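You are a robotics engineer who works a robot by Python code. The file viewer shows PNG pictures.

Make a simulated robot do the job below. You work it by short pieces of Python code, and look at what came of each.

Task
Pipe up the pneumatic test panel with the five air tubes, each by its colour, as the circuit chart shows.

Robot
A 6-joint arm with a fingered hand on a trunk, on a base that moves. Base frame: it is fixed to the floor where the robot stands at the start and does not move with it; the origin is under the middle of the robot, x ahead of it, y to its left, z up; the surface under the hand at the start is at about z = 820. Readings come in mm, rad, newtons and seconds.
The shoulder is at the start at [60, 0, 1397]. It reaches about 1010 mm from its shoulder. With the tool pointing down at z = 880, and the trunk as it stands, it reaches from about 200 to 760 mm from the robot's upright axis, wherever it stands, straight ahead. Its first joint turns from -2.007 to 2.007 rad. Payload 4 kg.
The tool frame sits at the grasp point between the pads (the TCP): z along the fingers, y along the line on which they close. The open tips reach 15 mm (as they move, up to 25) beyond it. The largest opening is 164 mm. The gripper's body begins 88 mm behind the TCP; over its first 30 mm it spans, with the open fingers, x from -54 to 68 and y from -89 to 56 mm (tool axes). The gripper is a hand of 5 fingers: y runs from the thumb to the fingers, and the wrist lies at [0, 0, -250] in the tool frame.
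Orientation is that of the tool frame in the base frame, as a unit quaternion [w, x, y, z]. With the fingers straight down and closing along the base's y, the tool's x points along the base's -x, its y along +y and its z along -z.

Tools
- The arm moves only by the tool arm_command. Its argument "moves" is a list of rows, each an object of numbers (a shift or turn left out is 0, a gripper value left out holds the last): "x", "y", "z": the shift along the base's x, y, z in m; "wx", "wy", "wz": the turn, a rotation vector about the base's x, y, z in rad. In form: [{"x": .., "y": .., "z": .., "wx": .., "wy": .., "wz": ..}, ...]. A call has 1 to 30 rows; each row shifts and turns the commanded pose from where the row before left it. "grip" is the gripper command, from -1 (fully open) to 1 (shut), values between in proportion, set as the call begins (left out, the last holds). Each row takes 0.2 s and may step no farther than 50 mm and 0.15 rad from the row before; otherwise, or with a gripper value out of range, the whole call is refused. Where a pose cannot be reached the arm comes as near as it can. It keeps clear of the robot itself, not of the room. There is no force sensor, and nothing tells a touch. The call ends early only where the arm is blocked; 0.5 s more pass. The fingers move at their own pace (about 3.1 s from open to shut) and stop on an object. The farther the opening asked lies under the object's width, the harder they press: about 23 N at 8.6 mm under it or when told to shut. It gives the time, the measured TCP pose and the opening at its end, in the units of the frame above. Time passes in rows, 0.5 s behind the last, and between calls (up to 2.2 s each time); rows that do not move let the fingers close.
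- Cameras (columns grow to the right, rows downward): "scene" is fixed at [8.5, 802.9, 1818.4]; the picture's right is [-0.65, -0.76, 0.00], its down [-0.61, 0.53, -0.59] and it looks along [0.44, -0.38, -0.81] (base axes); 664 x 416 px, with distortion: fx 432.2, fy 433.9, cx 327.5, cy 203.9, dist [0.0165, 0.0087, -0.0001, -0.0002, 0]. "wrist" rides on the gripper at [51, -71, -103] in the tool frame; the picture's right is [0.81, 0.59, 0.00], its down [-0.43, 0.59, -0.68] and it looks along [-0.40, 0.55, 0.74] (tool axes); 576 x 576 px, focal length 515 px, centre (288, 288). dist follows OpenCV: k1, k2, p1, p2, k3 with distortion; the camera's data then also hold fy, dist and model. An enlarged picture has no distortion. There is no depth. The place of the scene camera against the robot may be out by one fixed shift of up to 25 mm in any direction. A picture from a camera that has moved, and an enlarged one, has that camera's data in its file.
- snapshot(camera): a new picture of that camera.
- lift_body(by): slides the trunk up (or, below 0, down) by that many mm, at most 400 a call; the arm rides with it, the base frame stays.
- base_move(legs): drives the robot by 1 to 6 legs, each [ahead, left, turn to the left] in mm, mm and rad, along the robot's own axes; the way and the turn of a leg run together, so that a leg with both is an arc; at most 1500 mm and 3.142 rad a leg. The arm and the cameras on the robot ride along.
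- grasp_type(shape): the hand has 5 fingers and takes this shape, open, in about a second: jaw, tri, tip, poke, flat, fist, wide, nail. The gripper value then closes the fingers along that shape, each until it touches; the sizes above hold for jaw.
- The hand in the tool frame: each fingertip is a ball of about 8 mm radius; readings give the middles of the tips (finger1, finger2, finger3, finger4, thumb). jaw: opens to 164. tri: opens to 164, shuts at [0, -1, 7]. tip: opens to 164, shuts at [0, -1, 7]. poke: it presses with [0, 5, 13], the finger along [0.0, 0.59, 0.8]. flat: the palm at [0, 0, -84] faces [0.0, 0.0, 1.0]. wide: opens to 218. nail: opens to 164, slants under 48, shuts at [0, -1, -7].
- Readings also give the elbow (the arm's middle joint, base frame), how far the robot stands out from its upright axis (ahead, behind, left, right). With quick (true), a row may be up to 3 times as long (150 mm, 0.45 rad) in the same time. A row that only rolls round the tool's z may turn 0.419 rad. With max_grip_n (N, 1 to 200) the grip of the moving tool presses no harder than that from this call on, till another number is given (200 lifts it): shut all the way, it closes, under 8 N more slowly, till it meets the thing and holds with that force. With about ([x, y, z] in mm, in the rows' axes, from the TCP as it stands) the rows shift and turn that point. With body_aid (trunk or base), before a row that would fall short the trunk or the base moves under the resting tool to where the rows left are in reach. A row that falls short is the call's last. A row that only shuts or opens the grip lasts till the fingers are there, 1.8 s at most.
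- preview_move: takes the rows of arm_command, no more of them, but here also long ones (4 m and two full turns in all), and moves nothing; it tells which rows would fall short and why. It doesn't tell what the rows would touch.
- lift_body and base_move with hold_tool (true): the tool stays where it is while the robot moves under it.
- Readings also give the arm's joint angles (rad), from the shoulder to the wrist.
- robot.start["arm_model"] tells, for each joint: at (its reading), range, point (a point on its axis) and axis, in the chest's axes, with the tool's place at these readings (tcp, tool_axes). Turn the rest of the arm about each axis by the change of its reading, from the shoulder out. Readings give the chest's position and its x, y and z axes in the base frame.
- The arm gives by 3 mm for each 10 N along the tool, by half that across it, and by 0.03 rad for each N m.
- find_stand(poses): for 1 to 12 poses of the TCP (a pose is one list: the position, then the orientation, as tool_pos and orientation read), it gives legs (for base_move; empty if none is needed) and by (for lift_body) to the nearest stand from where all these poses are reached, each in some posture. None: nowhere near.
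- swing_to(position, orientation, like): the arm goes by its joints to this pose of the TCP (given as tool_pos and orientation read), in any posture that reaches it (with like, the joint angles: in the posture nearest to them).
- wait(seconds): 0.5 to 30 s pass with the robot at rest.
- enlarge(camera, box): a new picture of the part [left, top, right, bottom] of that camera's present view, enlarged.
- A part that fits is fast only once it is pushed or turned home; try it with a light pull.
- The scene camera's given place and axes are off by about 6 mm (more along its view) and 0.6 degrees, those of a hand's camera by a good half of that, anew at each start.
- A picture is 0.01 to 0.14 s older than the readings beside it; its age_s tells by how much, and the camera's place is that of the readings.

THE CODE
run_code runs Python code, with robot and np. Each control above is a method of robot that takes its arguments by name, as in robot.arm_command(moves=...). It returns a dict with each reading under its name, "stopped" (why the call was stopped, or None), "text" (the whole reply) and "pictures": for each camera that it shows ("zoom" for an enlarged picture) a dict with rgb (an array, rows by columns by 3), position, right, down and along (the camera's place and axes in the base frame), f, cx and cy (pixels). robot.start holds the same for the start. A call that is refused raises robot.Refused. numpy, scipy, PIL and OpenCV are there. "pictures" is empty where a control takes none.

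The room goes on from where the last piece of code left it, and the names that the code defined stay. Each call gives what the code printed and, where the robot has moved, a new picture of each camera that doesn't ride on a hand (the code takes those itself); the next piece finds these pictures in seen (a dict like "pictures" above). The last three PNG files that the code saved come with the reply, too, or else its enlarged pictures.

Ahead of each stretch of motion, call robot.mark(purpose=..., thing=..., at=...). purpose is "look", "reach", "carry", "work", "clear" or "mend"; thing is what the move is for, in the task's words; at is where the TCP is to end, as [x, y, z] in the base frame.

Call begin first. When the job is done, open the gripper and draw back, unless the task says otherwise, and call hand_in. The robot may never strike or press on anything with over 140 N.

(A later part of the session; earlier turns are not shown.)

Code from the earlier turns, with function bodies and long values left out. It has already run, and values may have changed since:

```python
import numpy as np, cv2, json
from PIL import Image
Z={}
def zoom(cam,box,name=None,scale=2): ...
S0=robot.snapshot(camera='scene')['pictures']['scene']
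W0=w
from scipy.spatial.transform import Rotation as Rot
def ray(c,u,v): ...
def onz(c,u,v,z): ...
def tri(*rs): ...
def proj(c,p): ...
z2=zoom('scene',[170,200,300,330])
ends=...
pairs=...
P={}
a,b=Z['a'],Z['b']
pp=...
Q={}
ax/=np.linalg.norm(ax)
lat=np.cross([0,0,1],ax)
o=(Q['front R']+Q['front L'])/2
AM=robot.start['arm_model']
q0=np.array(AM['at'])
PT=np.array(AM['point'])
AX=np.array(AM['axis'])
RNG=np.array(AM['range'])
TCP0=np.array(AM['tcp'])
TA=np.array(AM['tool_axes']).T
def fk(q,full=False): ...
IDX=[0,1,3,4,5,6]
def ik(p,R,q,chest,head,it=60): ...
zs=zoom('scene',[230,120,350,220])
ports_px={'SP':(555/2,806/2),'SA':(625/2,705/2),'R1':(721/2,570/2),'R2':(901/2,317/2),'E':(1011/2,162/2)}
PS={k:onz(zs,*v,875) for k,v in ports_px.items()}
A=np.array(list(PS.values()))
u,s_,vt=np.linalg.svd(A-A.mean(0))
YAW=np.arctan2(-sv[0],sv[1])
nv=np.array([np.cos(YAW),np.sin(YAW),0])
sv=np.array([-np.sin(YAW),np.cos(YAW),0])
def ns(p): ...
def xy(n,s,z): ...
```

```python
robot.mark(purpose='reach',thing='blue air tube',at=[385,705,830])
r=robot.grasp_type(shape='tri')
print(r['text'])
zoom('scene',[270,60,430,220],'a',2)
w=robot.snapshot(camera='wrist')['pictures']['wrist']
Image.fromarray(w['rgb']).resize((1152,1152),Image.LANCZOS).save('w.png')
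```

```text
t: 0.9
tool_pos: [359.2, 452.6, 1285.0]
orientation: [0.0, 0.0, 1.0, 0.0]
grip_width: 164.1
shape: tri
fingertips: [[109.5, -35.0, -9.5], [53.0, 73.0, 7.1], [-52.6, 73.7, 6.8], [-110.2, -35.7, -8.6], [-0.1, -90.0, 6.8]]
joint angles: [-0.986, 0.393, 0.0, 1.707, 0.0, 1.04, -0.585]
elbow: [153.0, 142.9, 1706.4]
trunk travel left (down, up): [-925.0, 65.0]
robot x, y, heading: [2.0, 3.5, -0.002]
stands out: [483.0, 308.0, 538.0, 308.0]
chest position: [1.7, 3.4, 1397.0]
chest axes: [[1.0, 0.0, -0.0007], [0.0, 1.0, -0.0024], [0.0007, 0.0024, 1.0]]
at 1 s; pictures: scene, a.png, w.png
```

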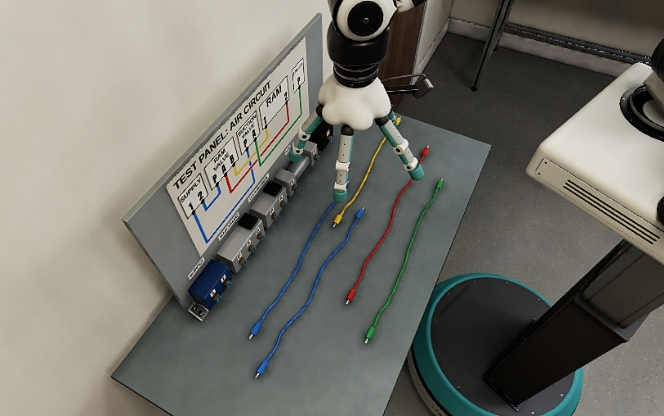

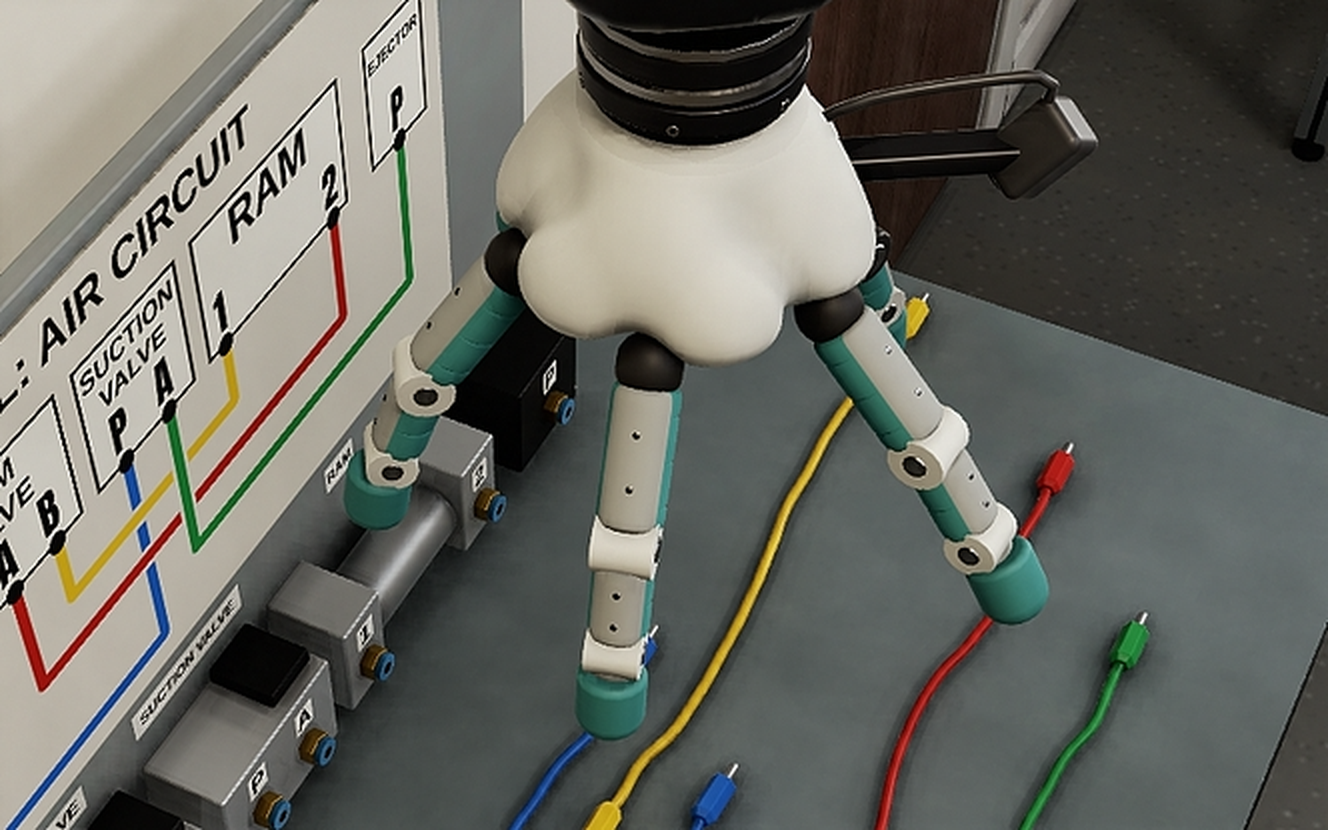

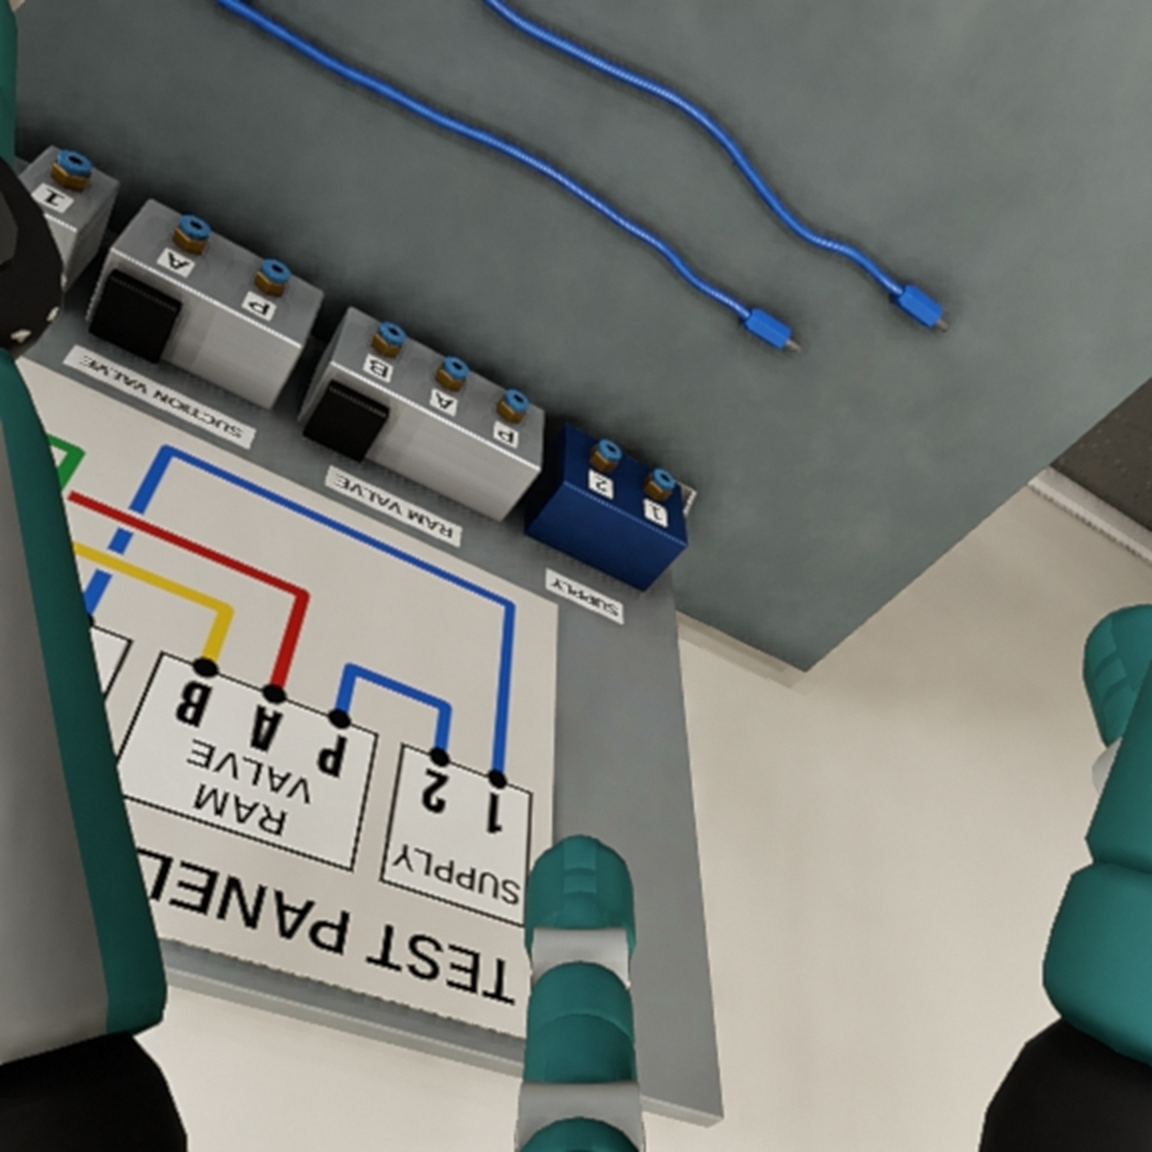

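```python
UP=np.array([0,0,1.])
def RA(a,tau,roll=0):   # stem towards thumb
    a=np.array(a,float);z=a*np.sin(tau)-UP*np.cos(tau);y=-(a*np.cos(tau)+UP*np.sin(tau))
    return Rot.from_rotvec(a*roll).as_matrix()@np.c_[np.cross(y,z),y,z]
def RB(a,tau,roll=0):   # stem between fingers, away from thumb; tau: thumb raised
    a=np.array(a,float);z=-a*np.sin(tau)-UP*np.cos(tau);y=a*np.cos(tau)-UP*np.sin(tau)
    return Rot.from_rotvec(a*roll).as_matrix()@np.c_[np.cross(y,z),y,z]
PIN=np.array([0,21,9.])
def allik(p,R,chest,head):
    out=[]
    az=np.arctan2(*(np.array(p)-R[:,2]*250-chest)[[1,0]])-head
    for j5 in (-2,-.7,.7,2):
        for j6 in (-.8,.8):
            for j7 in (-2,0,2):
                q,e=ik(p,R,[-az,.6,0,1.5,j5,j6,j7],chest,head,40)
                if e<1e-3 and not any(np.abs(q-o).max()<.05 for o in out): out.append(q)
    return out
for dz in (0,-200):
  chest=np.array([2,3.5,1397+dz]);print('dz',dz)
  for k in ['S1','VP','VB','SP','R1','R2','E']:
    R=RA(nv,np.radians(48));p=PS[k]-nv*16-R@PIN
    print(k,[q[IDX] for q in allik(p,R,chest,0)])
  for k,(n,s,sg) in dict(b1L=(618,495,1),b1R=(617,37,-1),b2L=(560,560,1),yR=(586,-295,-1),gL=(378,382,1),gR=(377,-103,-1)).items():
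    R=RA(sv*sg,np.radians(48));p=xy(n,s,826)-R@PIN
    print(k,[q[IDX] for q in allik(p,R,chest,0)])
```

```text
dz 0
S1 []
VP [array([-1.1 ,  1.54,  0.98, -1.7 ,  0.52, -0.9 ]), array([-1.1 ,  1.54,  0.98,  1.44, -0.52,  2.24])]
VB [array([-0.99,  1.44,  1.24, -2.09,  0.51, -0.56]), array([-0.99,  1.44,  1.24,  1.05, -0.51,  2.59])]
SP [array([-0.89,  1.38,  1.4 , -2.37,  0.54, -0.34]), array([-0.89,  1.38,  1.4 ,  0.77, -0.54,  2.8 ])]
R1 [array([-0.7 ,  1.33,  1.56, -2.72,  0.6 , -0.14]), array([-0.7 ,  1.33,  1.56,  0.42, -0.6 ,  3.  ])]
R2 []
E []
b1L [array([-0.93,  1.92,  0.34, -1.98, -0.77, -1.87]), array([-0.93,  1.92,  0.34,  1.16,  0.76,  1.27])]
b1R [array([-0.78,  1.67,  0.88, -0.84,  1.17, -0.6 ]), array([-0.78,  1.67,  0.87,  2.3 , -1.17,  2.54])]
b2L [array([-1.06,  1.82,  0.54, -1.81, -0.64, -1.97]), array([-1.06,  1.82,  0.54,  1.33,  0.64,  1.17])]
yR [array([-0.21,  1.52,  1.25, -1.41,  0.84, -0.5 ]), array([-0.21,  1.52,  1.25,  1.73, -0.84,  2.64])]
gL [array([-1.  ,  1.4 ,  1.74,  2.18,  0.84, -0.  ])]
gR [array([-0.68,  1.4 ,  1.89,  1.74, -0.81, -2.95]), array([-0.68,  1.4 ,  1.89, -1.41,  0.81,  0.19])]
dz -200
S1 [array([-1.22,  1.25,  0.95, -1.15,  0.65, -1.44]), array([-1.22,  1.25,  0.95,  1.99, -0.65,  1.7 ])]
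VP [array([-1.1 ,  1.05,  1.37, -1.52,  0.51, -1.1 ]), array([-1.1 ,  1.05,  1.37,  1.62, -0.51,  2.04])]
VB [array([-0.99,  0.95,  1.59, -1.84,  0.46, -0.84]), array([-0.99,  0.95,  1.59,  1.3 , -0.46,  2.3 ])]
SP [array([-0.89,  0.88,  1.73, -2.12,  0.44, -0.62]), array([-0.89,  0.88,  1.73,  1.02, -0.44,  2.52])]
R1 [array([-0.7 ,  0.81,  1.88, -2.56,  0.43, -0.33]), array([-0.7 ,  0.81,  1.88,  0.58, -0.43,  2.81])]
R2 []
E []
b1L [array([-0.93,  1.24,  1.13, -1.86, -0.73, -2.02]), array([-0.93,  1.24,  1.13,  1.28,  0.73,  1.12])]
b1R [array([-0.78,  1.13,  1.37, -0.82,  1.2 , -0.63]), array([-0.78,  1.13,  1.37,  2.32, -1.2 ,  2.51])]
b2L [array([-1.06,  1.21,  1.19, -1.76, -0.63, -2.04]), array([-1.06,  1.21,  1.19,  1.38,  0.63,  1.11])]
yR [array([-0.21,  1.  ,  1.67, -1.32,  0.86, -0.64]), array([-0.21,  1.  ,  1.67,  1.83, -0.86,  2.5 ])]
gL [array([-1.  ,  0.83,  2.14, -1.1 , -0.75, -2.94]), array([-1.  ,  0.83,  2.14,  2.04,  0.75,  0.2 ])]
gR [array([-0.68,  0.79,  2.31, -1.24,  0.85, -0.05])]
at 1 s; pictures: none, as the robot has not moved
```

```python
def qR(q): return Rot.from_quat([q[1],q[2],q[3],q[0]]).as_matrix()
def Rq(R): x=Rot.from_matrix(R).as_quat();return [x[3],x[0],x[1],x[2]]
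LOG=[]
def cmd(rows,**k):
    global last
    r=robot.arm_command(moves=rows,**k);last=r;LOG.append((rows,k,{a:b for a,b in r.items() if a!='pictures'}))
    return r
def row(d=(0,0,0),w=(0,0,0)): return dict(x=float(d[0])/1000,y=float(d[1])/1000,z=float(d[2])/1000,wx=float(w[0]),wy=float(w[1]),wz=float(w[2]))
robot.mark(purpose='reach',thing='blue air tube',at=[360,520,1200])
r=cmd([row((0,7,-8.5))]*10,grip=0.42)
print(r['text'],r['pictures'].keys())
w=robot.snapshot(camera='wrist')['pictures']['wrist'];W1=w
Image.fromarray(w['rgb']).resize((1152,1152),Image.LANCZOS).save('w.png')
p=proj(S0,np.array(r['tool_pos'])+[0,0,55]);print(p)
zoom('scene',[int(p[0]-70),int(p[1]-55),int(p[0]+70),int(p[1]+55)],'a',2)
```

```text
t: 4.1
tool_pos: [360.2, 523.3, 1203.6]
orientation: [0.001, 0.0, 1.0, 0.0]
grip_width: 48.1
shape: tri
fingertips: [[110.7, -36.0, -8.5], [18.8, 24.8, 6.8], [-19.0, 25.1, 7.4], [-111.0, -36.3, -9.0], [-0.6, -32.6, 6.3]]
joint angles: [-1.047, 0.654, 0.0, 1.525, 0.0, 0.962, -0.522]
elbow: [182.8, 214.8, 1656.4]
joints allow a turn about the tool's z of: [3.491, -2.443]
trunk travel left (down, up): [-925.0, 65.0]
robot x, y, heading: [2.0, 3.5, -0.002]
stands out: [485.0, 308.0, 587.0, 308.0]
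chest position: [1.8, 3.9, 1397.0]
chest axes: [[1.0, 0.0, -0.0008], [0.0, 1.0, -0.0028], [0.0008, 0.0028, 1.0]] dict_keys([])
[316.81 182.04]
at 4 s; pictures: scene, w.png, a.png
```

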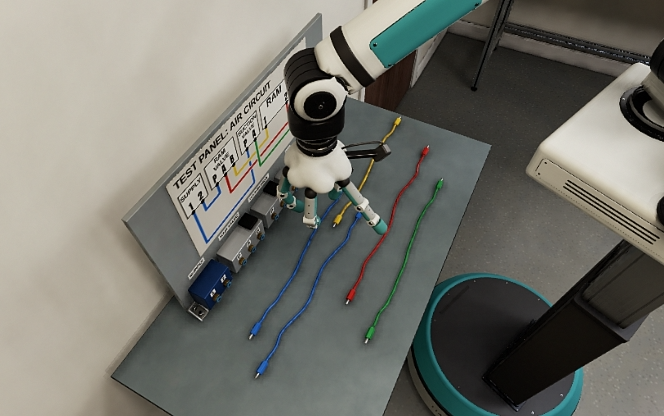

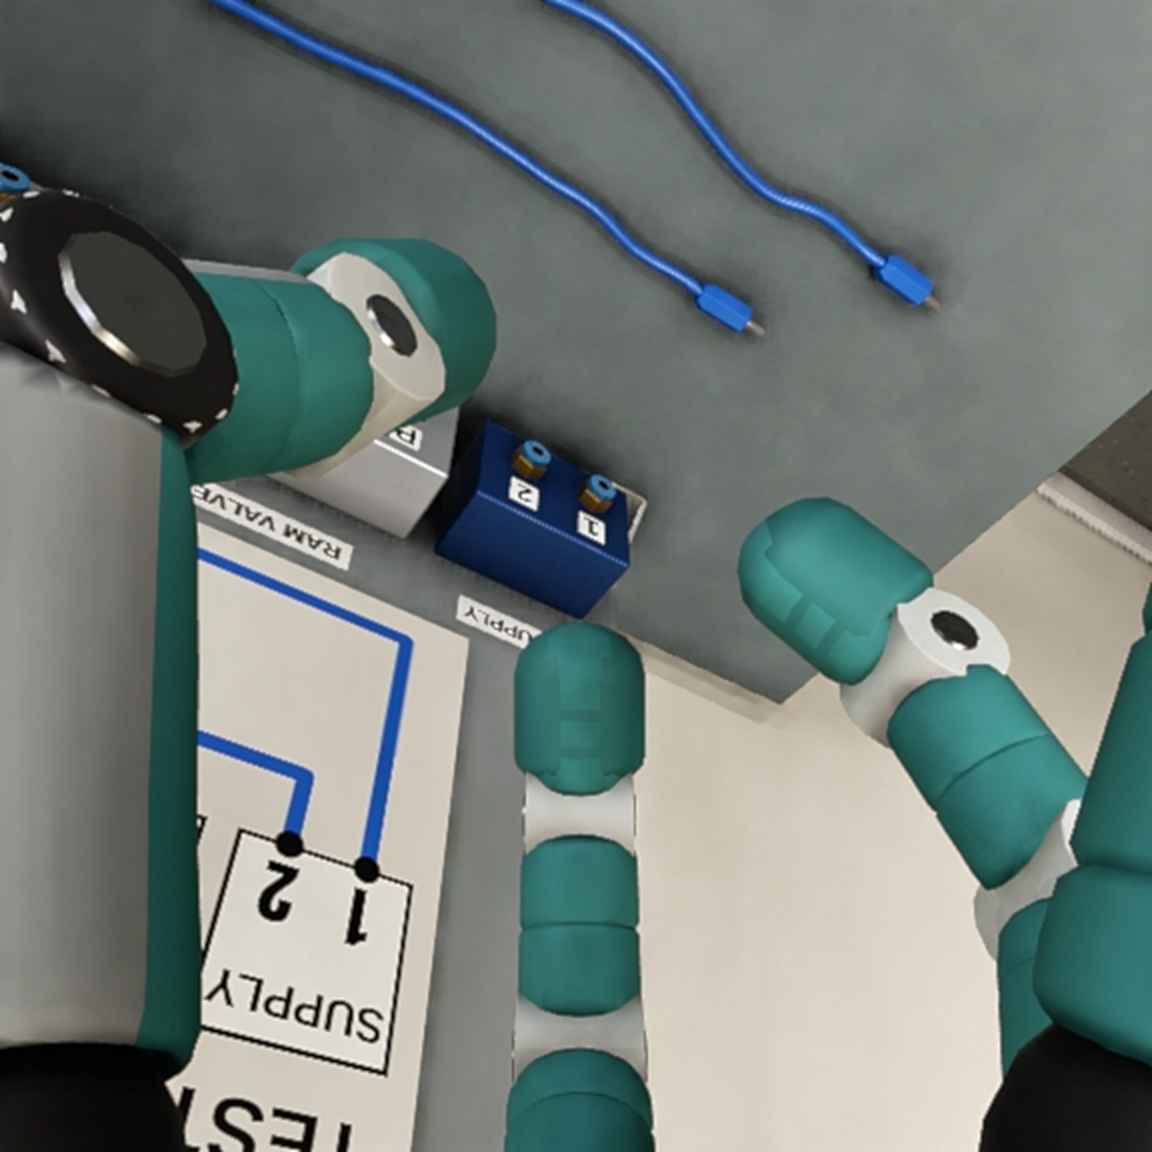

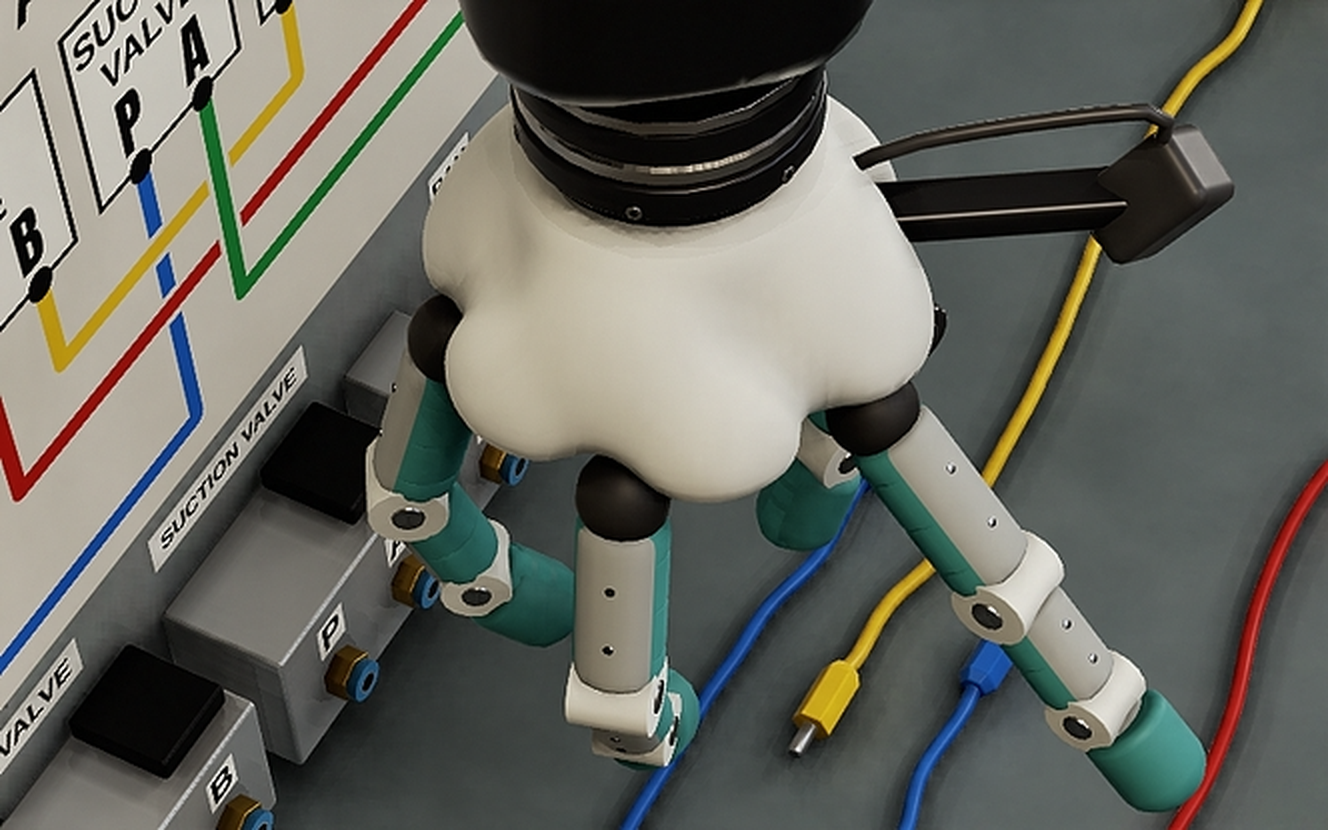

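```python
def tcam(c,r):
    R=qR(r['orientation']);p=np.array(r['tool_pos']);d=dict(c)
    d['position']=R.T@(c['position']-p)
    for k in('right','down','along'): d[k]=R.T@c[k]
    return d
wt=tcam(W1,r);st=tcam(Z['a'],r)
print({k:wt[k] for k in('position','right','down','along')})
def onfinger(c,u,v,az,off):
    e=np.array([np.cos(az),np.sin(az),0]);t=np.array([-e[1],e[0],0]);o,d=ray(c,u,v)
    sgn=np.sign(o@t);p=o+d*((sgn*off-o@t)/(d@t));return np.array([p@e,p[2]])
az2,az3,azt,az1=np.radians([54,126,-90,-18])
for off in (7,8,9):
    print(off,'f2 DIP',onfinger(wt,953/2,628/2,az2,off),'th DIP',onfinger(wt,391/2,324/2,azt,off),'th PIP',onfinger(wt,133/2,304/2,azt,off))
    print('  f3 scene DIP',onfinger(st,477/2,596/2,az3,off),'PIP',onfinger(st,407/2,517/2,az3,off),'base',onfinger(st,440/2,335/2,az3,0),'tip',onfinger(st,545/2,610/2,az3,0))
for t in r['fingertips']: print(proj(wt,t)*2, proj(st,t)*2)
print('tip width px 130 ->',130/2/515*((np.array(r['fingertips'][2])-wt['position'])@wt['along']))
```

```text
{'position': array([  49.8,  -72.1, -102.4]), 'right': array([ 0.81,  0.59, -0.  ]), 'down': array([-0.44,  0.6 , -0.67]), 'along': array([-0.4 ,  0.55,  0.74])}
7 f2 DIP [47.12 -8.02] th DIP [ 43.2  -13.56] th PIP [ 62.93 -40.05]
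  f3 scene DIP [46.   -1.98] PIP [ 59.41 -33.72] base [ 47.89 -86.9 ] tip [30.89 15.23]
8 f2 DIP [46.11 -9.26] th DIP [ 43.88 -15.63] th PIP [ 63.15 -41.5 ]
  f3 scene DIP [45.95 -3.37] PIP [ 59.32 -35.04] base [ 47.89 -86.9 ] tip [30.89 15.23]
9 f2 DIP [ 45.1  -10.51] th DIP [ 44.55 -17.71] th PIP [ 63.36 -42.96]
  f3 scene DIP [45.89 -4.76] PIP [ 59.24 -36.36] base [ 47.89 -86.9 ] tip [30.89 15.23]
[1693.39 -508.4 ] [1123.66  763.35]
[801.27 559.22] [644.9  688.56]
[585.65 664.39] [540.78 588.86]
[-161.18  767.7 ] [499.68 192.59]
[427.28 340.74] [778.62 505.25]
tip width px 130 -> 20.367833223117373
at 4 s; pictures: none, as the robot has not moved
```

```python
TAU=np.radians(47)
picks=dict(b1L=(618,492,1),b1R=(617,90,-1),b2L=(560,557,1),b2R=(540,200,-1),yL=(585,131,1),yR=(586,-150,-1),rL=(459,315,1),rR=(459,-100,-1),gL=(378,380,1),gR=(377,-100,-1))
def sol(p,R,chest,head=0):
    az=np.arctan2(*(np.array(p)-R[:,2]*250-chest)[[1,0]])-head
    for j5,j6,j7 in((1.5,.6,1.5),(1.5,-.6,1.5),(.6,-.3,2.5),(2.4,.3,.7),(.6,.3,2.5),(2.4,-.3,.7)):
        q,e=ik(p,R,[-az,.8,0,1.6,j5,j6,j7],chest,head,40)
        if e<1e-3 and q[4]>0: return q
for bs in (0,105):
  for dz in (-200,-300,-400):
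    chest=np.array([2,3.5,1397+dz])+sv*bs;print('base s',bs,'dz',dz)
    o=[]
    for k in ['S1','S2','VP','VA','VB','SP','SA','R1','R2','E']:
        R=RA(nv,TAU);q=sol(PS[k]-nv*25-R@PIN,R,chest);o.append(f"{k}:{None if q is None else q[3:].round(2)}")
    print(' '.join(o));o=[]
    for k,(n,s,sg) in picks.items():
        R=RA(sv*sg,TAU);q=sol(xy(n,s,826)-R@PIN,R,chest);o.append(f"{k}:{None if q is None else q[3:].round(2)}")
    print(' '.join(o))
s=robot.snapshot(camera='wrist');print(s['text'])
```

```text
base s 0 dz -200
S1:[ 0.98  2.   -0.64  1.7 ] S2:[ 1.17  1.87 -0.58  1.83] VP:[ 1.39  1.65 -0.51  2.03] VA:[ 1.51  1.49 -0.47  2.16] VB:[ 1.61  1.33 -0.45  2.29] SP:[ 1.75  1.04 -0.43  2.51] SA:[ 1.82  0.85 -0.42  2.64] R1:[ 1.9   0.6  -0.42  2.81] R2:None E:None
b1L:[1.14 1.25 0.72 1.14] b1R:[ 1.28  2.39 -1.26  2.49] b2L:[1.2  1.35 0.62 1.13] b2R:[ 1.3   2.52 -1.34  2.61] yL:[1.7  1.14 0.93 0.59] yR:[ 1.69  2.03 -0.95  2.56] rL:[2.02 1.7  0.75 0.36] rR:[ 2.08  1.99 -0.89  2.87] gL:[2.14 2.03 0.73 0.22] gR:None
base s 0 dz -300
S1:[ 1.06  2.12 -0.7   1.54] S2:[ 1.23  2.03 -0.63  1.63] VP:[ 1.45  1.87 -0.53  1.77] VA:[ 1.57  1.76 -0.48  1.85] VB:[ 1.67  1.64 -0.44  1.94] SP:[ 1.81  1.4  -0.37  2.12] SA:[ 1.88  1.22 -0.33  2.25] R1:[ 1.96  0.92 -0.29  2.46] R2:None E:[2.03 2.77 0.25 0.28]
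b1L:[1.25 1.15 0.75 1.28] b1R:[ 1.38  2.41 -1.34  2.42] b2L:[1.3  1.22 0.65 1.3 ] b2R:None yL:[1.79 1.06 0.99 0.74] yR:[ 1.78  2.11 -1.02  2.41] rL:[2.12 1.51 0.75 0.61] rR:[ 2.18  2.11 -0.98  2.67] gL:[2.24 1.82 0.66 0.49] gR:[ 2.42  2.08 -0.93  2.82]
base s 0 dz -400
S1:[ 1.04  2.26 -0.78  1.36] S2:[ 1.22  2.2  -0.71  1.41] VP:[ 1.44  2.11 -0.6   1.48] VA:[ 1.55  2.06 -0.54  1.52] VB:[ 1.65  2.   -0.48  1.55] SP:[ 1.8   1.89 -0.39  1.59] SA:[ 1.87  1.82 -0.32  1.62] R1:[ 1.95  1.7  -0.23  1.66] R2:[ 2.03  1.13 -0.05  2.05] E:[2.02 1.72 0.09 1.33]
b1L:[1.27 1.03 0.82 1.45] b1R:None b2L:[1.32 1.06 0.71 1.5 ] b2R:None yL:[1.81 0.97 1.09 0.92] yR:[ 1.8   2.2  -1.12  2.25] rL:[2.14 1.29 0.78 0.92] rR:[ 2.2   2.22 -1.11  2.45] gL:[2.27 1.5  0.64 0.89] gR:[ 2.44  2.23 -1.09  2.54]
base s 105 dz -200
S1:[ 1.39  1.65 -0.51  2.03] S2:[ 1.51  1.49 -0.48  2.16] VP:[ 1.66  1.23 -0.44  2.36] VA:[ 1.74  1.06 -0.43  2.49] VB:[ 1.81  0.89 -0.42  2.61] SP:[ 1.9   0.6  -0.42  2.8 ] SA:[ 1.94  0.42 -0.42  2.91] R1:None R2:[1.97 2.84 0.42 0.16] E:[1.89 2.5  0.42 0.36]
b1L:[1.38 1.3  0.77 0.92] b1R:[ 1.46  2.26 -1.12  2.5 ] b2L:[1.48 1.46 0.68 0.86] b2R:[ 1.56  2.39 -1.17  2.64] yL:[1.65 0.98 1.02 0.57] yR:[ 1.69  1.89 -0.87  2.51] rL:[2.11 1.52 0.81 0.28] rR:[ 2.12  1.73 -0.84  2.88] gL:[2.29 1.87 0.8  0.09] gR:None
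base s 105 dz -300
S1:[ 1.45  1.87 -0.54  1.77] S2:[ 1.57  1.76 -0.48  1.85] VP:[ 1.72  1.56 -0.41  2.  ] VA:[ 1.8   1.42 -0.38  2.11] VB:[ 1.87  1.25 -0.34  2.22] SP:[ 1.96  0.93 -0.29  2.45] SA:[ 2.    0.69 -0.27  2.63] R1:[ 2.04  0.31 -0.25  2.91] R2:[2.02 2.64 0.26 0.37] E:[1.95 2.17 0.3  0.72]
b1L:[1.48 1.19 0.81 1.07] b1R:[ 1.56  2.3  -1.2   2.4 ] b2L:[1.57 1.32 0.71 1.04] b2R:[ 1.66  2.43 -1.27  2.55] yL:[1.74 0.92 1.1  0.7 ] yR:[ 1.78  1.99 -0.92  2.35] rL:[2.2  1.35 0.83 0.53] rR:[ 2.22  1.89 -0.88  2.64] gL:[2.39 1.66 0.75 0.39] gR:[ 2.46  1.77 -0.84  2.81]
base s 105 dz -400
S1:[ 1.44  2.11 -0.6   1.48] S2:[ 1.55  2.06 -0.54  1.52] VP:[ 1.71  1.96 -0.45  1.56] VA:[ 1.79  1.9  -0.39  1.59] VB:[ 1.85  1.83 -0.34  1.61] SP:[ 1.95  1.7  -0.24  1.66] SA:[ 1.99  1.61 -0.17  1.69] R1:[ 2.02  1.36 -0.08  1.85] R2:[2.01 1.63 0.12 1.39] E:[1.94 1.42 0.25 1.49]
b1L:[1.5  1.07 0.88 1.26] b1R:[ 1.58  2.34 -1.31  2.28] b2L:[1.59 1.15 0.76 1.27] b2R:[ 1.68  2.45 -1.39  2.44] yL:[1.76 0.86 1.21 0.84] yR:[ 1.8   2.1  -1.    2.16] rL:[2.23 1.16 0.91 0.82] rR:[ 2.24  2.05 -0.97  2.37] gL:[2.42 1.36 0.77 0.8 ] gR:[ 2.49  2.   -0.94  2.44]
taken
at 4 s; pictures: none, as the robot has not moved
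```

```python
from scipy.interpolate import PchipInterpolator, CubicSpline
el=np.arccos(0.737);c36,s36=np.cos(np.radians(36)),np.sin(np.radians(36))
MR=np.c_[[c36,s36,0],np.cross([-s36*np.sin(el),c36*np.sin(el),np.cos(el)],[c36,s36,0]),[-s36*np.sin(el),c36*np.sin(el),np.cos(el)]]
MP=np.array([51.,-70.6,-103.])
def camR(c):
    M=np.c_[c['right'],c['down'],c['along']];u,_,vt=np.linalg.svd(M);return u@vt
def tool_from_cam(c):
    R=camR(c)@MR.T;return c['position']-R@MP,R
def pose():
    return tool_from_cam(robot.snapshot(camera='wrist')['pictures']['wrist'])
for c in (W0,W1): p,R=tool_from_cam(c);print(p,np.round(Rq(R),4).tolist())
def chest_of(r): return np.array(r['chest position']),r['robot x, y, heading'][2]
def fkw(q,chest,head):
    p,R=fk(q);Rc=Rot.from_euler('z',head).as_matrix();return Rc@p+chest,Rc@R
def to_rows(poses):
    return [row(b[0]-a[0],Rot.from_matrix(b[1]@a[1].T).as_rotvec()) for a,b in zip(poses[:-1],poses[1:])]
def timed(dense,v=40,w=0.12,qs=None,vq=0.2):
    # resample a dense path into rows with a soft start and stop
    c=[max(np.linalg.norm(b[0]-a[0])/v,np.linalg.norm(Rot.from_matrix(b[1]@a[1].T).as_rotvec())/w) for a,b in zip(dense[:-1],dense[1:])]
    if qs is not None: c=np.maximum(c,np.abs(np.diff(qs,axis=0)).max(1)/vq)
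    L=np.r_[0,np.cumsum(c)];n=int(np.ceil(L[-1]))+2
    wt=np.ones(n);wt[0]=wt[-1]=.35
    if n>4: wt[1]=wt[-2]=.7
    t=np.r_[0,np.cumsum(wt)];t*=L[-1]/t[-1]
    return np.interp(t,L,np.linspace(0,1,len(L)))
def jpath(keys,start=None,v=40,w=0.12,vq=.2,seeds=None,r=None):
    r=r or last;chest,head=chest_of(r);start=start or pose()
    q,e=ik(*start,r['joint angles'],chest,head);Qs=[q]
    for i,(p,R) in enumerate(keys):
        sd=Qs[-1] if seeds is None or seeds[i] is None else seeds[i]
        q,e=ik(p,R,sd,chest,head);assert e<2e-3,(i,q,e);Qs.append(q)
    Qs=np.array(Qs);ks=[start]+list(keys)
    d=[max(np.linalg.norm(b[0]-a[0])/v,np.abs(qb-qa).max()/vq) for a,b,qa,qb in zip(ks[:-1],ks[1:],Qs[:-1],Qs[1:])]
    u=np.r_[0,np.cumsum(d)];u/=u[-1];f=PchipInterpolator(u,Qs)
    qs=f(np.linspace(0,1,200));t=timed([fkw(q,chest,head) for q in qs],v,w,qs,vq)
    poses=[fkw(q,chest,head) for q in f(t)];poses[0]=start;poses[-1]=keys[-1]
    return poses,f(t)
def show(poses,qs=None):
    for i,(p,R) in enumerate(poses): print(i,ns(p+R@PIN).round(0),'z',ns(R[:,2]),'' if qs is None else qs[i][IDX])
R=RA(sv,TAU);ph=xy(606,455,880+330)-R@PIN
chest,head=chest_of(last);qh=sol(ph,R,chest);print(qh)
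poses,qs=jpath([(ph,R)],seeds=[qh]);show(poses,qs)
rows=to_rows(poses);print(robot.preview_move(moves=rows)['text'])
```

```text
[ 359.83  453.33 1285.42] [0.0007, -0.0001, 1.0, -0.0004]
[ 361.29  521.64 1202.83] [0.0, 0.0006, 1.0, -0.0005]
[-0.89  0.81  0.    1.41  1.09  0.81  1.32]
0 [ 538.  369. 1194.] z [-0. -0. -1.] [-1.05  0.66  1.52 -0.    0.96 -0.52]
1 [ 538.  370. 1193.] z [-0.01  0.01 -1.  ] [-1.05  0.67  1.51  0.01  0.96 -0.49]
2 [ 538.  374. 1192.] z [-0.02  0.03 -1.  ] [-1.04  0.67  1.51  0.05  0.96 -0.44]
3 [ 540.  379. 1191.] z [-0.04  0.07 -1.  ] [-1.04  0.68  1.51  0.09  0.95 -0.36]
4 [ 541.  384. 1190.] z [-0.05  0.1  -0.99] [-1.03  0.68  1.5   0.14  0.94 -0.28]
5 [ 542.  388. 1189.] z [-0.07  0.14 -0.99] [-1.02  0.69  1.5   0.18  0.94 -0.21]
6 [ 544.  393. 1189.] z [-0.08  0.17 -0.98] [-1.02  0.69  1.49  0.23  0.93 -0.13]
7 [ 546.  397. 1188.] z [-0.09  0.2  -0.97] [-1.01  0.7   1.49  0.28  0.92 -0.05]
8 [ 548.  401. 1188.] z [-0.1   0.24 -0.97] [-1.    0.71  1.49  0.32  0.92  0.02]
9 [ 550.  405. 1188.] z [-0.11  0.27 -0.96] [-1.    0.71  1.48  0.37  0.91  0.1 ]
10 [ 552.  409. 1188.] z [-0.11  0.31 -0.95] [-0.99  0.72  1.48  0.41  0.9   0.18]
11 [ 555.  412. 1188.] z [-0.11  0.34 -0.93] [-0.98  0.72  1.47  0.46  0.9   0.25]
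12 [ 557.  416. 1189.] z [-0.12  0.37 -0.92] [-0.97  0.73  1.47  0.5   0.89  0.33]
13 [ 560.  419. 1189.] z [-0.12  0.41 -0.91] [-0.97  0.74  1.46  0.55  0.88  0.41]
14 [ 563.  423. 1190.] z [-0.12  0.44 -0.89] [-0.96  0.74  1.46  0.59  0.88  0.48]
15 [ 566.  426. 1191.] z [-0.11  0.47 -0.88] [-0.95  0.75  1.46  0.64  0.87  0.56]
16 [ 569.  429. 1192.] z [-0.11  0.5  -0.86] [-0.95  0.75  1.45  0.68  0.86  0.64]
17 [ 572.  433. 1193.] z [-0.1   0.53 -0.84] [-0.94  0.76  1.45  0.73  0.86  0.71]
18 [ 576.  436. 1195.] z [-0.1   0.56 -0.82] [-0.93  0.76  1.44  0.77  0.85  0.79]
19 [ 579.  439. 1196.] z [-0.09  0.59 -0.8 ] [-0.93  0.77  1.44  0.82  0.85  0.86]
20 [ 583.  442. 1198.] z [-0.08  0.61 -0.79] [-0.92  0.78  1.43  0.86  0.84  0.94]
21 [ 587.  444. 1200.] z [-0.06  0.64 -0.77] [-0.91  0.78  1.43  0.91  0.83  1.02]
22 [ 592.  447. 1202.] z [-0.05  0.66 -0.75] [-0.91  0.79  1.43  0.95  0.83  1.09]
23 [ 596.  450. 1204.] z [-0.03  0.69 -0.72] [-0.9   0.79  1.42  1.    0.82  1.17]
24 [ 601.  452. 1207.] z [-0.02  0.71 -0.7 ] [-0.89  0.8   1.42  1.04  0.81  1.24]
25 [ 604.  454. 1209.] z [-0.01  0.72 -0.69] [-0.89  0.8   1.42  1.08  0.81  1.3 ]
26 [ 606.  455. 1210.] z [ 0.    0.73 -0.68] [-0.89  0.81  1.41  1.09  0.81  1.32]
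every row is in reach
fingertips at the last pose, as now bent (base frame): [[483.0, 714.0, 1263.0], [409.0, 652.0, 1207.0], [374.0, 637.0, 1207.0], [277.0, 631.0, 1263.0], [377.0, 680.0, 1250.0]]
at 4 s; pictures: scene
```

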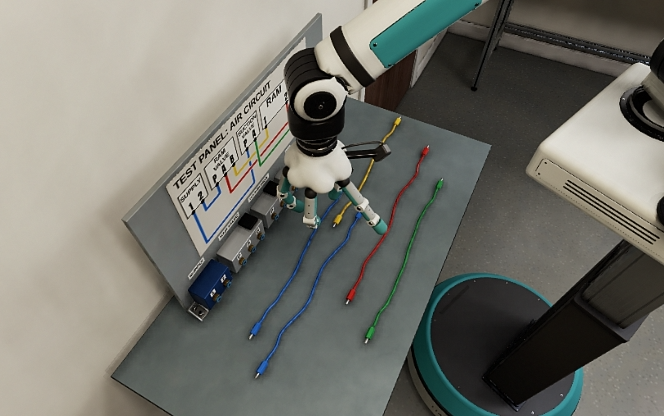

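```python
import time,pickle
def mosaic(cam,box,k):
    # sharp picture of box at k times, as one pinhole camera
    W,H=(576,576) if cam=='wrist' else (664,415);f0,cx0,cy0=(514.9,288.,288.) if cam=='wrist' else (432.2,327.5,203.9)
    l,t,r_,b_=box;tw,th=W/k,H/k
    nx=int(np.ceil((r_-l)/(tw*.96)-.04));ny=int(np.ceil((b_-t)/(th*.96)-.04))
    out=np.zeros((int((b_-t)*k),int((r_-l)*k),3),np.uint8);F=f0*k;CX=(cx0-l)*k;CY=(cy0-t)*k
    for y in np.linspace(t,max(t,b_-th),ny):
        for x in np.linspace(l,max(l,r_-tw),nx):
            z=robot.enlarge(camera=cam,box=[int(round(x)),int(round(y)),int(round(x))+int(round(tw)),int(round(y))+int(round(th))])['pictures']['zoom']
            s=F/z['f'];M=np.array([[s,0,CX-s*z['cx']+.5*(s-1)],[0,s,CY-s*z['cy']+.5*(s-1)]])
            im=cv2.warpAffine(z['rgb'],M,out.shape[1::-1],flags=cv2.INTER_CUBIC,borderMode=cv2.BORDER_REPLICATE)
            m=cv2.warpAffine(np.ones(z['rgb'].shape[:2],np.uint8),M,out.shape[1::-1],flags=cv2.INTER_NEAREST)>0
            out[m]=im[m]
    d={kk:z[kk] for kk in('position','right','down','along')};d.update(rgb=out,f=F,cx=CX,cy=CY,cam=cam)
    return d
V={}
def keep(name,k=3):
    V[name]=mosaic('wrist',[0,0,576,576],k);V[name]['tips']=np.array(last['fingertips']);return V[name]
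def save(c,name='w.png',box=None,s=None):
    im=Image.fromarray(c['rgb'] if isinstance(c,dict) else c)
    if box is not None: im=im.crop(box)
    s=s or min(1,1152/max(im.size))
    im.resize((int(im.width*s),int(im.height*s)),Image.LANCZOS).save(name)
t0=time.time();keep('v1');print(time.time()-t0)
robot.mark(purpose='reach',thing='blue air tube',at=(ph-[0,0,330]).tolist())
r=cmd(rows);print(r['stopped'],r['tool_pos'],r['joint angles'],ph)
keep('v2')
r=robot.lift_body(by=-330);last=r;print(r['text'])
keep('v3');print(tool_from_cam(V['v3'])[0])
save(V['v2'],'a.png');save(V['v3'],'b.png')
```

```text
20.63888120651245
None [385.4, 655.0, 1232.2] [-0.887, 0.787, 0.0, 1.436, 1.107, 0.801, 1.309] [ 389.52  655.47 1231.5 ]
t: 14.4
tool_pos: [385.0, 655.1, 901.9]
orientation: [-0.392, 0.9, 0.174, -0.077]
grip_width: 48.1
shape: tri
fingertips: [[113.3, -37.3, -10.7], [19.2, 26.3, 6.5], [-19.0, 25.6, 6.9], [-113.1, -37.4, -11.1], [-0.6, -32.6, 6.3]]
joint angles: [-0.887, 0.787, 0.0, 1.436, 1.105, 0.803, 1.309]
elbow: [235.6, 214.1, 1290.7]
trunk travel left (down, up): [-595.0, 395.0]
robot x, y, heading: [2.0, 3.5, -0.002]
stands out: [503.0, 308.0, 724.0, 308.0]
chest position: [1.1, 3.8, 1065.7]
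chest axes: [[1.0, 0.0, -0.0012], [0.0, 1.0, -0.0028], [0.0012, 0.0028, 1.0]]
[386.56 655.36 902.82]
at 14 s; pictures: scene, a.png, b.png
```

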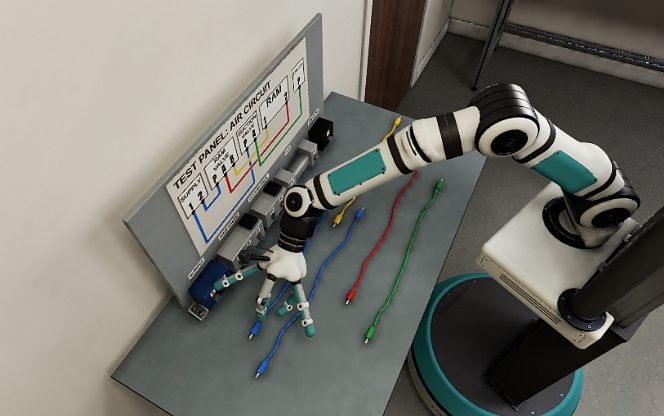

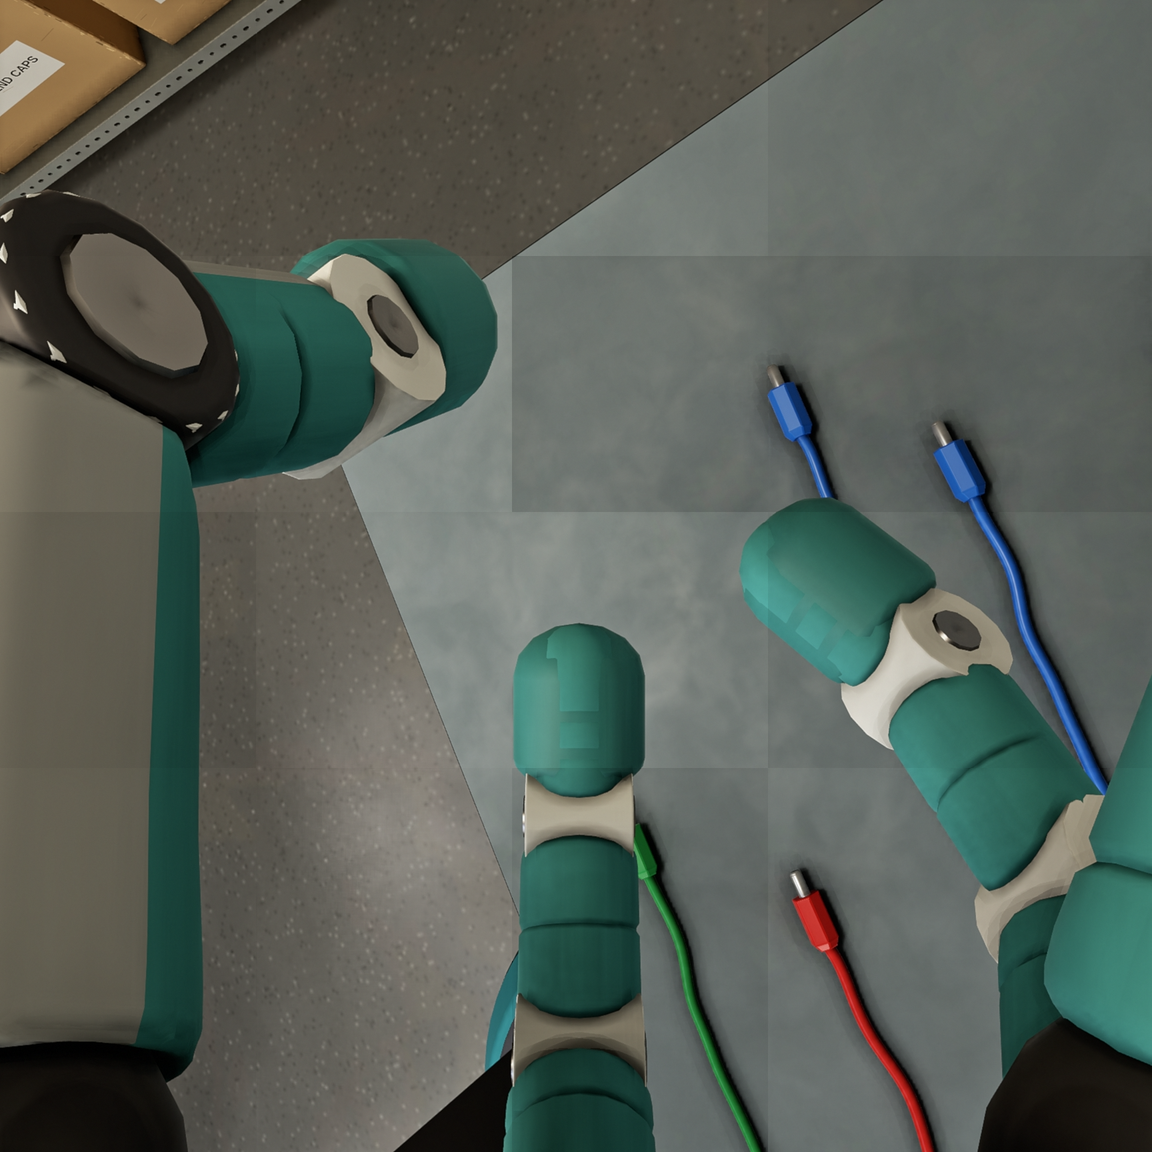

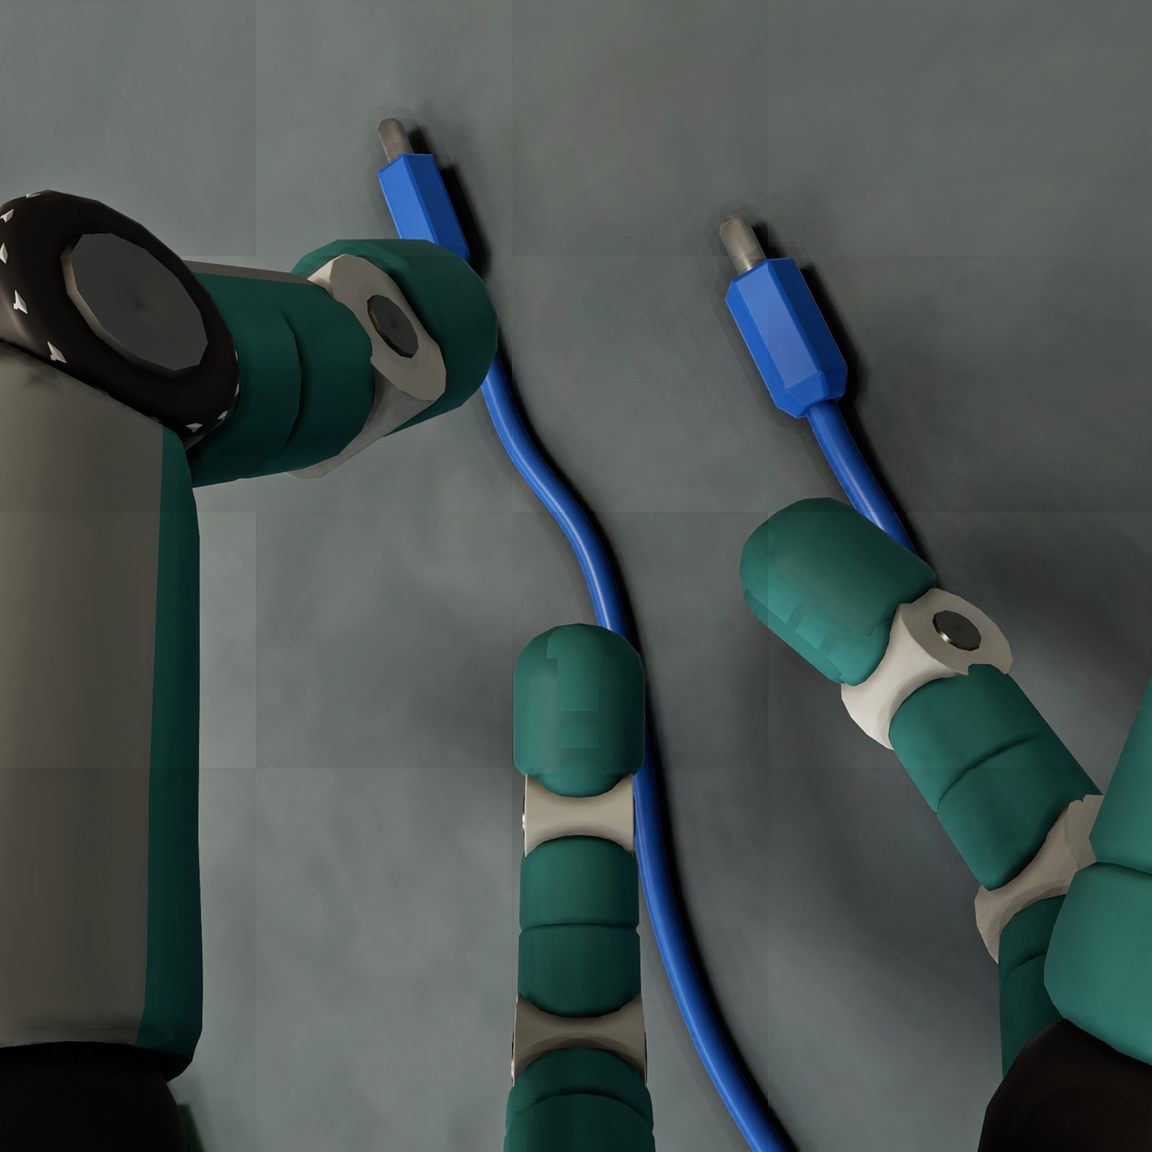

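```python
from scipy.optimize import least_squares
from scipy.ndimage import map_coordinates, gaussian_filter
for nm,rr in (('v2',LOG[-1][2]),('v3',last)):
    c=V[nm];R=qR(rr['orientation']);print(nm,R.T@(c['position']-rr['tool_pos']),Rot.from_matrix(R.T@tool_from_cam(c)[1]).as_rotvec()*1000)
DIM=dict(R=7.5,L=24.,L2=28.,R2=5.,S=13.5,r=3.)
def plug_edges(P,R,campos,D=None,n=10):
    D=D or DIM
    # origin: middle of the front face, x along the stem; returns sample points and tangents (world)
    c=R.T@(campos-P);ang=np.radians(np.arange(7)*60.)
    ring=lambda x,r: np.c_[np.full(7,x),r*np.cos(ang),r*np.sin(ang)]
    A,B,C=ring(0,D['R']),ring(-D['L'],D['R']),ring(-D['L2'],D['R2'])
    def vis(a,b,cc):
        nn=np.cross(b-a,cc-a);m=(a+b+cc)/3
        if nn@(m-[-12,0,0])<0: nn=-nn
        return nn@(c-m)>0
    side=[vis(A[i],A[i+1],B[i]) for i in range(6)];tap=[vis(B[i],B[i+1],C[i]) for i in range(6)];fr=c[0]>0;bk=c[0]<-D['L2']
    E=[]
    for i in range(6):
        if side[i] or side[i-1]: E.append((A[i],B[i],n*2,1. if side[i]!=side[i-1] else .35))
        if side[i] or fr: E.append((A[i],A[i+1],n//2+1,1. if side[i]!=fr else .5))
        if side[i]!=tap[i]: E.append((B[i],B[i+1],n//2,1.))
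        if tap[i]!=tap[i-1]: E.append((B[i],C[i],n//3,1.))
        if tap[i]!=bk: E.append((C[i],C[i+1],n//3,.7))
    d=np.hypot(c[1],c[2]);a0=np.arctan2(c[2],c[1]);da=np.arccos(D['r']/d)
    x0=2.+max(0,-c[0]/d*7)
    for sg in(-1,1):
        v=np.array([0,np.cos(a0+sg*da),np.sin(a0+sg*da)])*D['r']
        if x0<D['S']-3: E.append((v+[x0,0,0],v+[D['S']-1.5,0,0],n,.6))
    pts=[];tg=[];wt=[]
    for a,b,m,w_ in E:
        t=np.linspace(.15,.85,m)[:,None];pts.append(a+(b-a)*t);tg.append(np.tile((b-a)/np.linalg.norm(b-a),(m,1)));wt+= [w_]*m
    return np.vstack(pts),np.vstack(tg),np.array(wt)
def projN(c,X):
    q=X-c['position'];z=q@c['along'];return np.c_[c['cx']+c['f']*(q@c['right'])/z,c['cy']+c['f']*(q@c['down'])/z]
def prep(c):
    if 'lab' not in c:
        lab=cv2.cvtColor(c['rgb'].astype(np.float32)/255,cv2.COLOR_RGB2Lab)
        c['lab']=[gaussian_filter(lab[...,i],1.0) for i in range(3)]
    return c['lab']
def search(c,uv,nr,rad):
    # pixel coordinates here: the corner of the picture is (0,0)
    lab=prep(c);t=np.arange(-rad-1,rad+1.01,.5);P=uv[:,None]+t[None,:,None]*nr[:,None]-.5
    S=np.stack([map_coordinates(l,[P[...,1],P[...,0]],order=1,mode='nearest') for l in lab],-1)
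    S[...,0]*=.7
    G=np.linalg.norm(S[:,4:]-S[:,:-4],axis=-1);tt=t[2:-2];i=np.argmax(G*np.exp(-(tt/rad)**2*.7),1);i=np.clip(i,1,len(tt)-2);k=np.arange(len(i))
    g0,g1,g2=G[k,i-1],G[k,i],G[k,i+1];off=np.clip((g0-g2)/(2*(g0-2*g1+g2)-1e-9),-1,1)*.5
    teal=(S[...,1]<-11)&(np.abs(S[...,2])<0.42*np.abs(S[...,1]))
    return tt[i]+off,g1,teal.any(1)
def assoc(c,P,R,rad,D=None):
    X,T,w_=plug_edges(P,R,c['position'],D);uv=projN(c,X@R.T+P);t=projN(c,(X+T*.1)@R.T+P)-uv;t/=np.linalg.norm(t,axis=1)[:,None];nr=np.c_[-t[:,1],t[:,0]]
    d,g,teal=search(c,uv,nr,rad);H,W=c['rgb'].shape[:2]
    ok=(g>1.5)&~teal&(uv[:,0]>2)&(uv[:,1]>2)&(uv[:,0]<W-2)&(uv[:,1]<H-2)
    return X[ok],(uv+nr*d[:,None])[ok],nr[ok],(w_*np.clip(g/6,.3,1))[ok]
def draw(c,P,R,name=None,D=None,pad=26,size=560):
    X,T,w_=plug_edges(P,R,c['position'],D);X=np.vstack([X,[DIM['S'],0,0]]);uv=projN(c,X@R.T+P);m=projN(c,(P-R[:,0]*7)[None])[0];s=pad*c['f']/((P-c['position'])@c['along'])
    k=size/(2*s);M=np.array([[k,0,-k*(m[0]-s)+.5*(k-1)],[0,k,-k*(m[1]-s)+.5*(k-1)]]);im=cv2.warpAffine(c['rgb'],M,(size,size),flags=cv2.INTER_CUBIC)
    for p in (uv-(m-s))*k-.5: cv2.circle(im,tuple((p*16).astype(int)),20,(255,255,255),-1,cv2.LINE_AA,4)
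    return im
def flat(x,y,z,yaw): return np.array([x,y,z]),Rot.from_euler('z',yaw).as_matrix()
def fit_flat(c,x0,z=826.,rads=(14,8,4,3)):
    x=np.array(x0,float)
    for rad in rads:
        P,R=flat(x[0],x[1],z,x[2]);X,m,nr,w_=assoc(c,P,R,rad)
        def f(x): P,R=flat(x[0],x[1],z,x[2]);return ((projN(c,X@R.T+P)-m)*nr).sum(1)*w_
        o=least_squares(f,x,loss='soft_l1',x_scale=[1,1,.05]);x=o.x
    return x,np.median(np.abs(o.fun)),len(X)
def guess(c,tip,back,z=826.):
    a,b=onz(c,*tip,z),onz(c,*back,z);d=(a-b)/np.linalg.norm(a-b);p=(a+b)/2+d*7.2;return [p[0],p[1],np.arctan2(d[1],d[0])]
G={('v1','b1'):((761,331),(701,292)),('v1','b2'):((939,305),(881,264)),('v2','b1'):((941,423),(976,499)),('v2','b2'):((775,367),(803,437)),('v2','r'):((796,872),(830,950)),('v3','b1'):((733,219),(821,407)),('v3','b2'):((390,120),(452,269))}
FF={};ims=[]
for (v,o),(t,bk) in G.items():
    c=V[v];x,e,n=fit_flat(c,guess(c,np.array(t)*1.5,np.array(bk)*1.5),rads=(8,5,3,2) if v!='v3' else (14,8,4,3));FF[v,o]=x;print(v,o,ns(np.r_[x[:2],826]),np.degrees(x[2]-YAW).round(1),round(e,2),n)
    ims.append(draw(c,*flat(x[0],x[1],826,x[2]),size=380))
ims.append(ims[0]*0);save(np.vstack([np.hstack(ims[:4]),np.hstack(ims[4:])]),'a.png',s=1)
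```

```text
v2 [  52.61  -72.09 -103.73] [ 0.13  1.72 -0.92]
v3 [  52.22  -71.24 -103.9 ] [-0.92  1.76 -1.98]
v1 b1 [631.8  513.81 826.  ] 88.6 0.24 135
v1 b2 [572.6  580.78 826.  ] 86.9 0.25 132
v2 b1 [629.51 505.4  826.  ] 89.4 0.25 133
v2 b2 [570.48 571.74 826.  ] 87.0 0.32 133
v2 r [466.67 329.46 826.  ] 89.2 0.35 151
v3 b1 [628.3  508.28 826.  ] 89.5 0.69 131
v3 b2 [569.1  574.76 826.  ] 87.1 0.37 110
at 14 s; pictures: a.png
```

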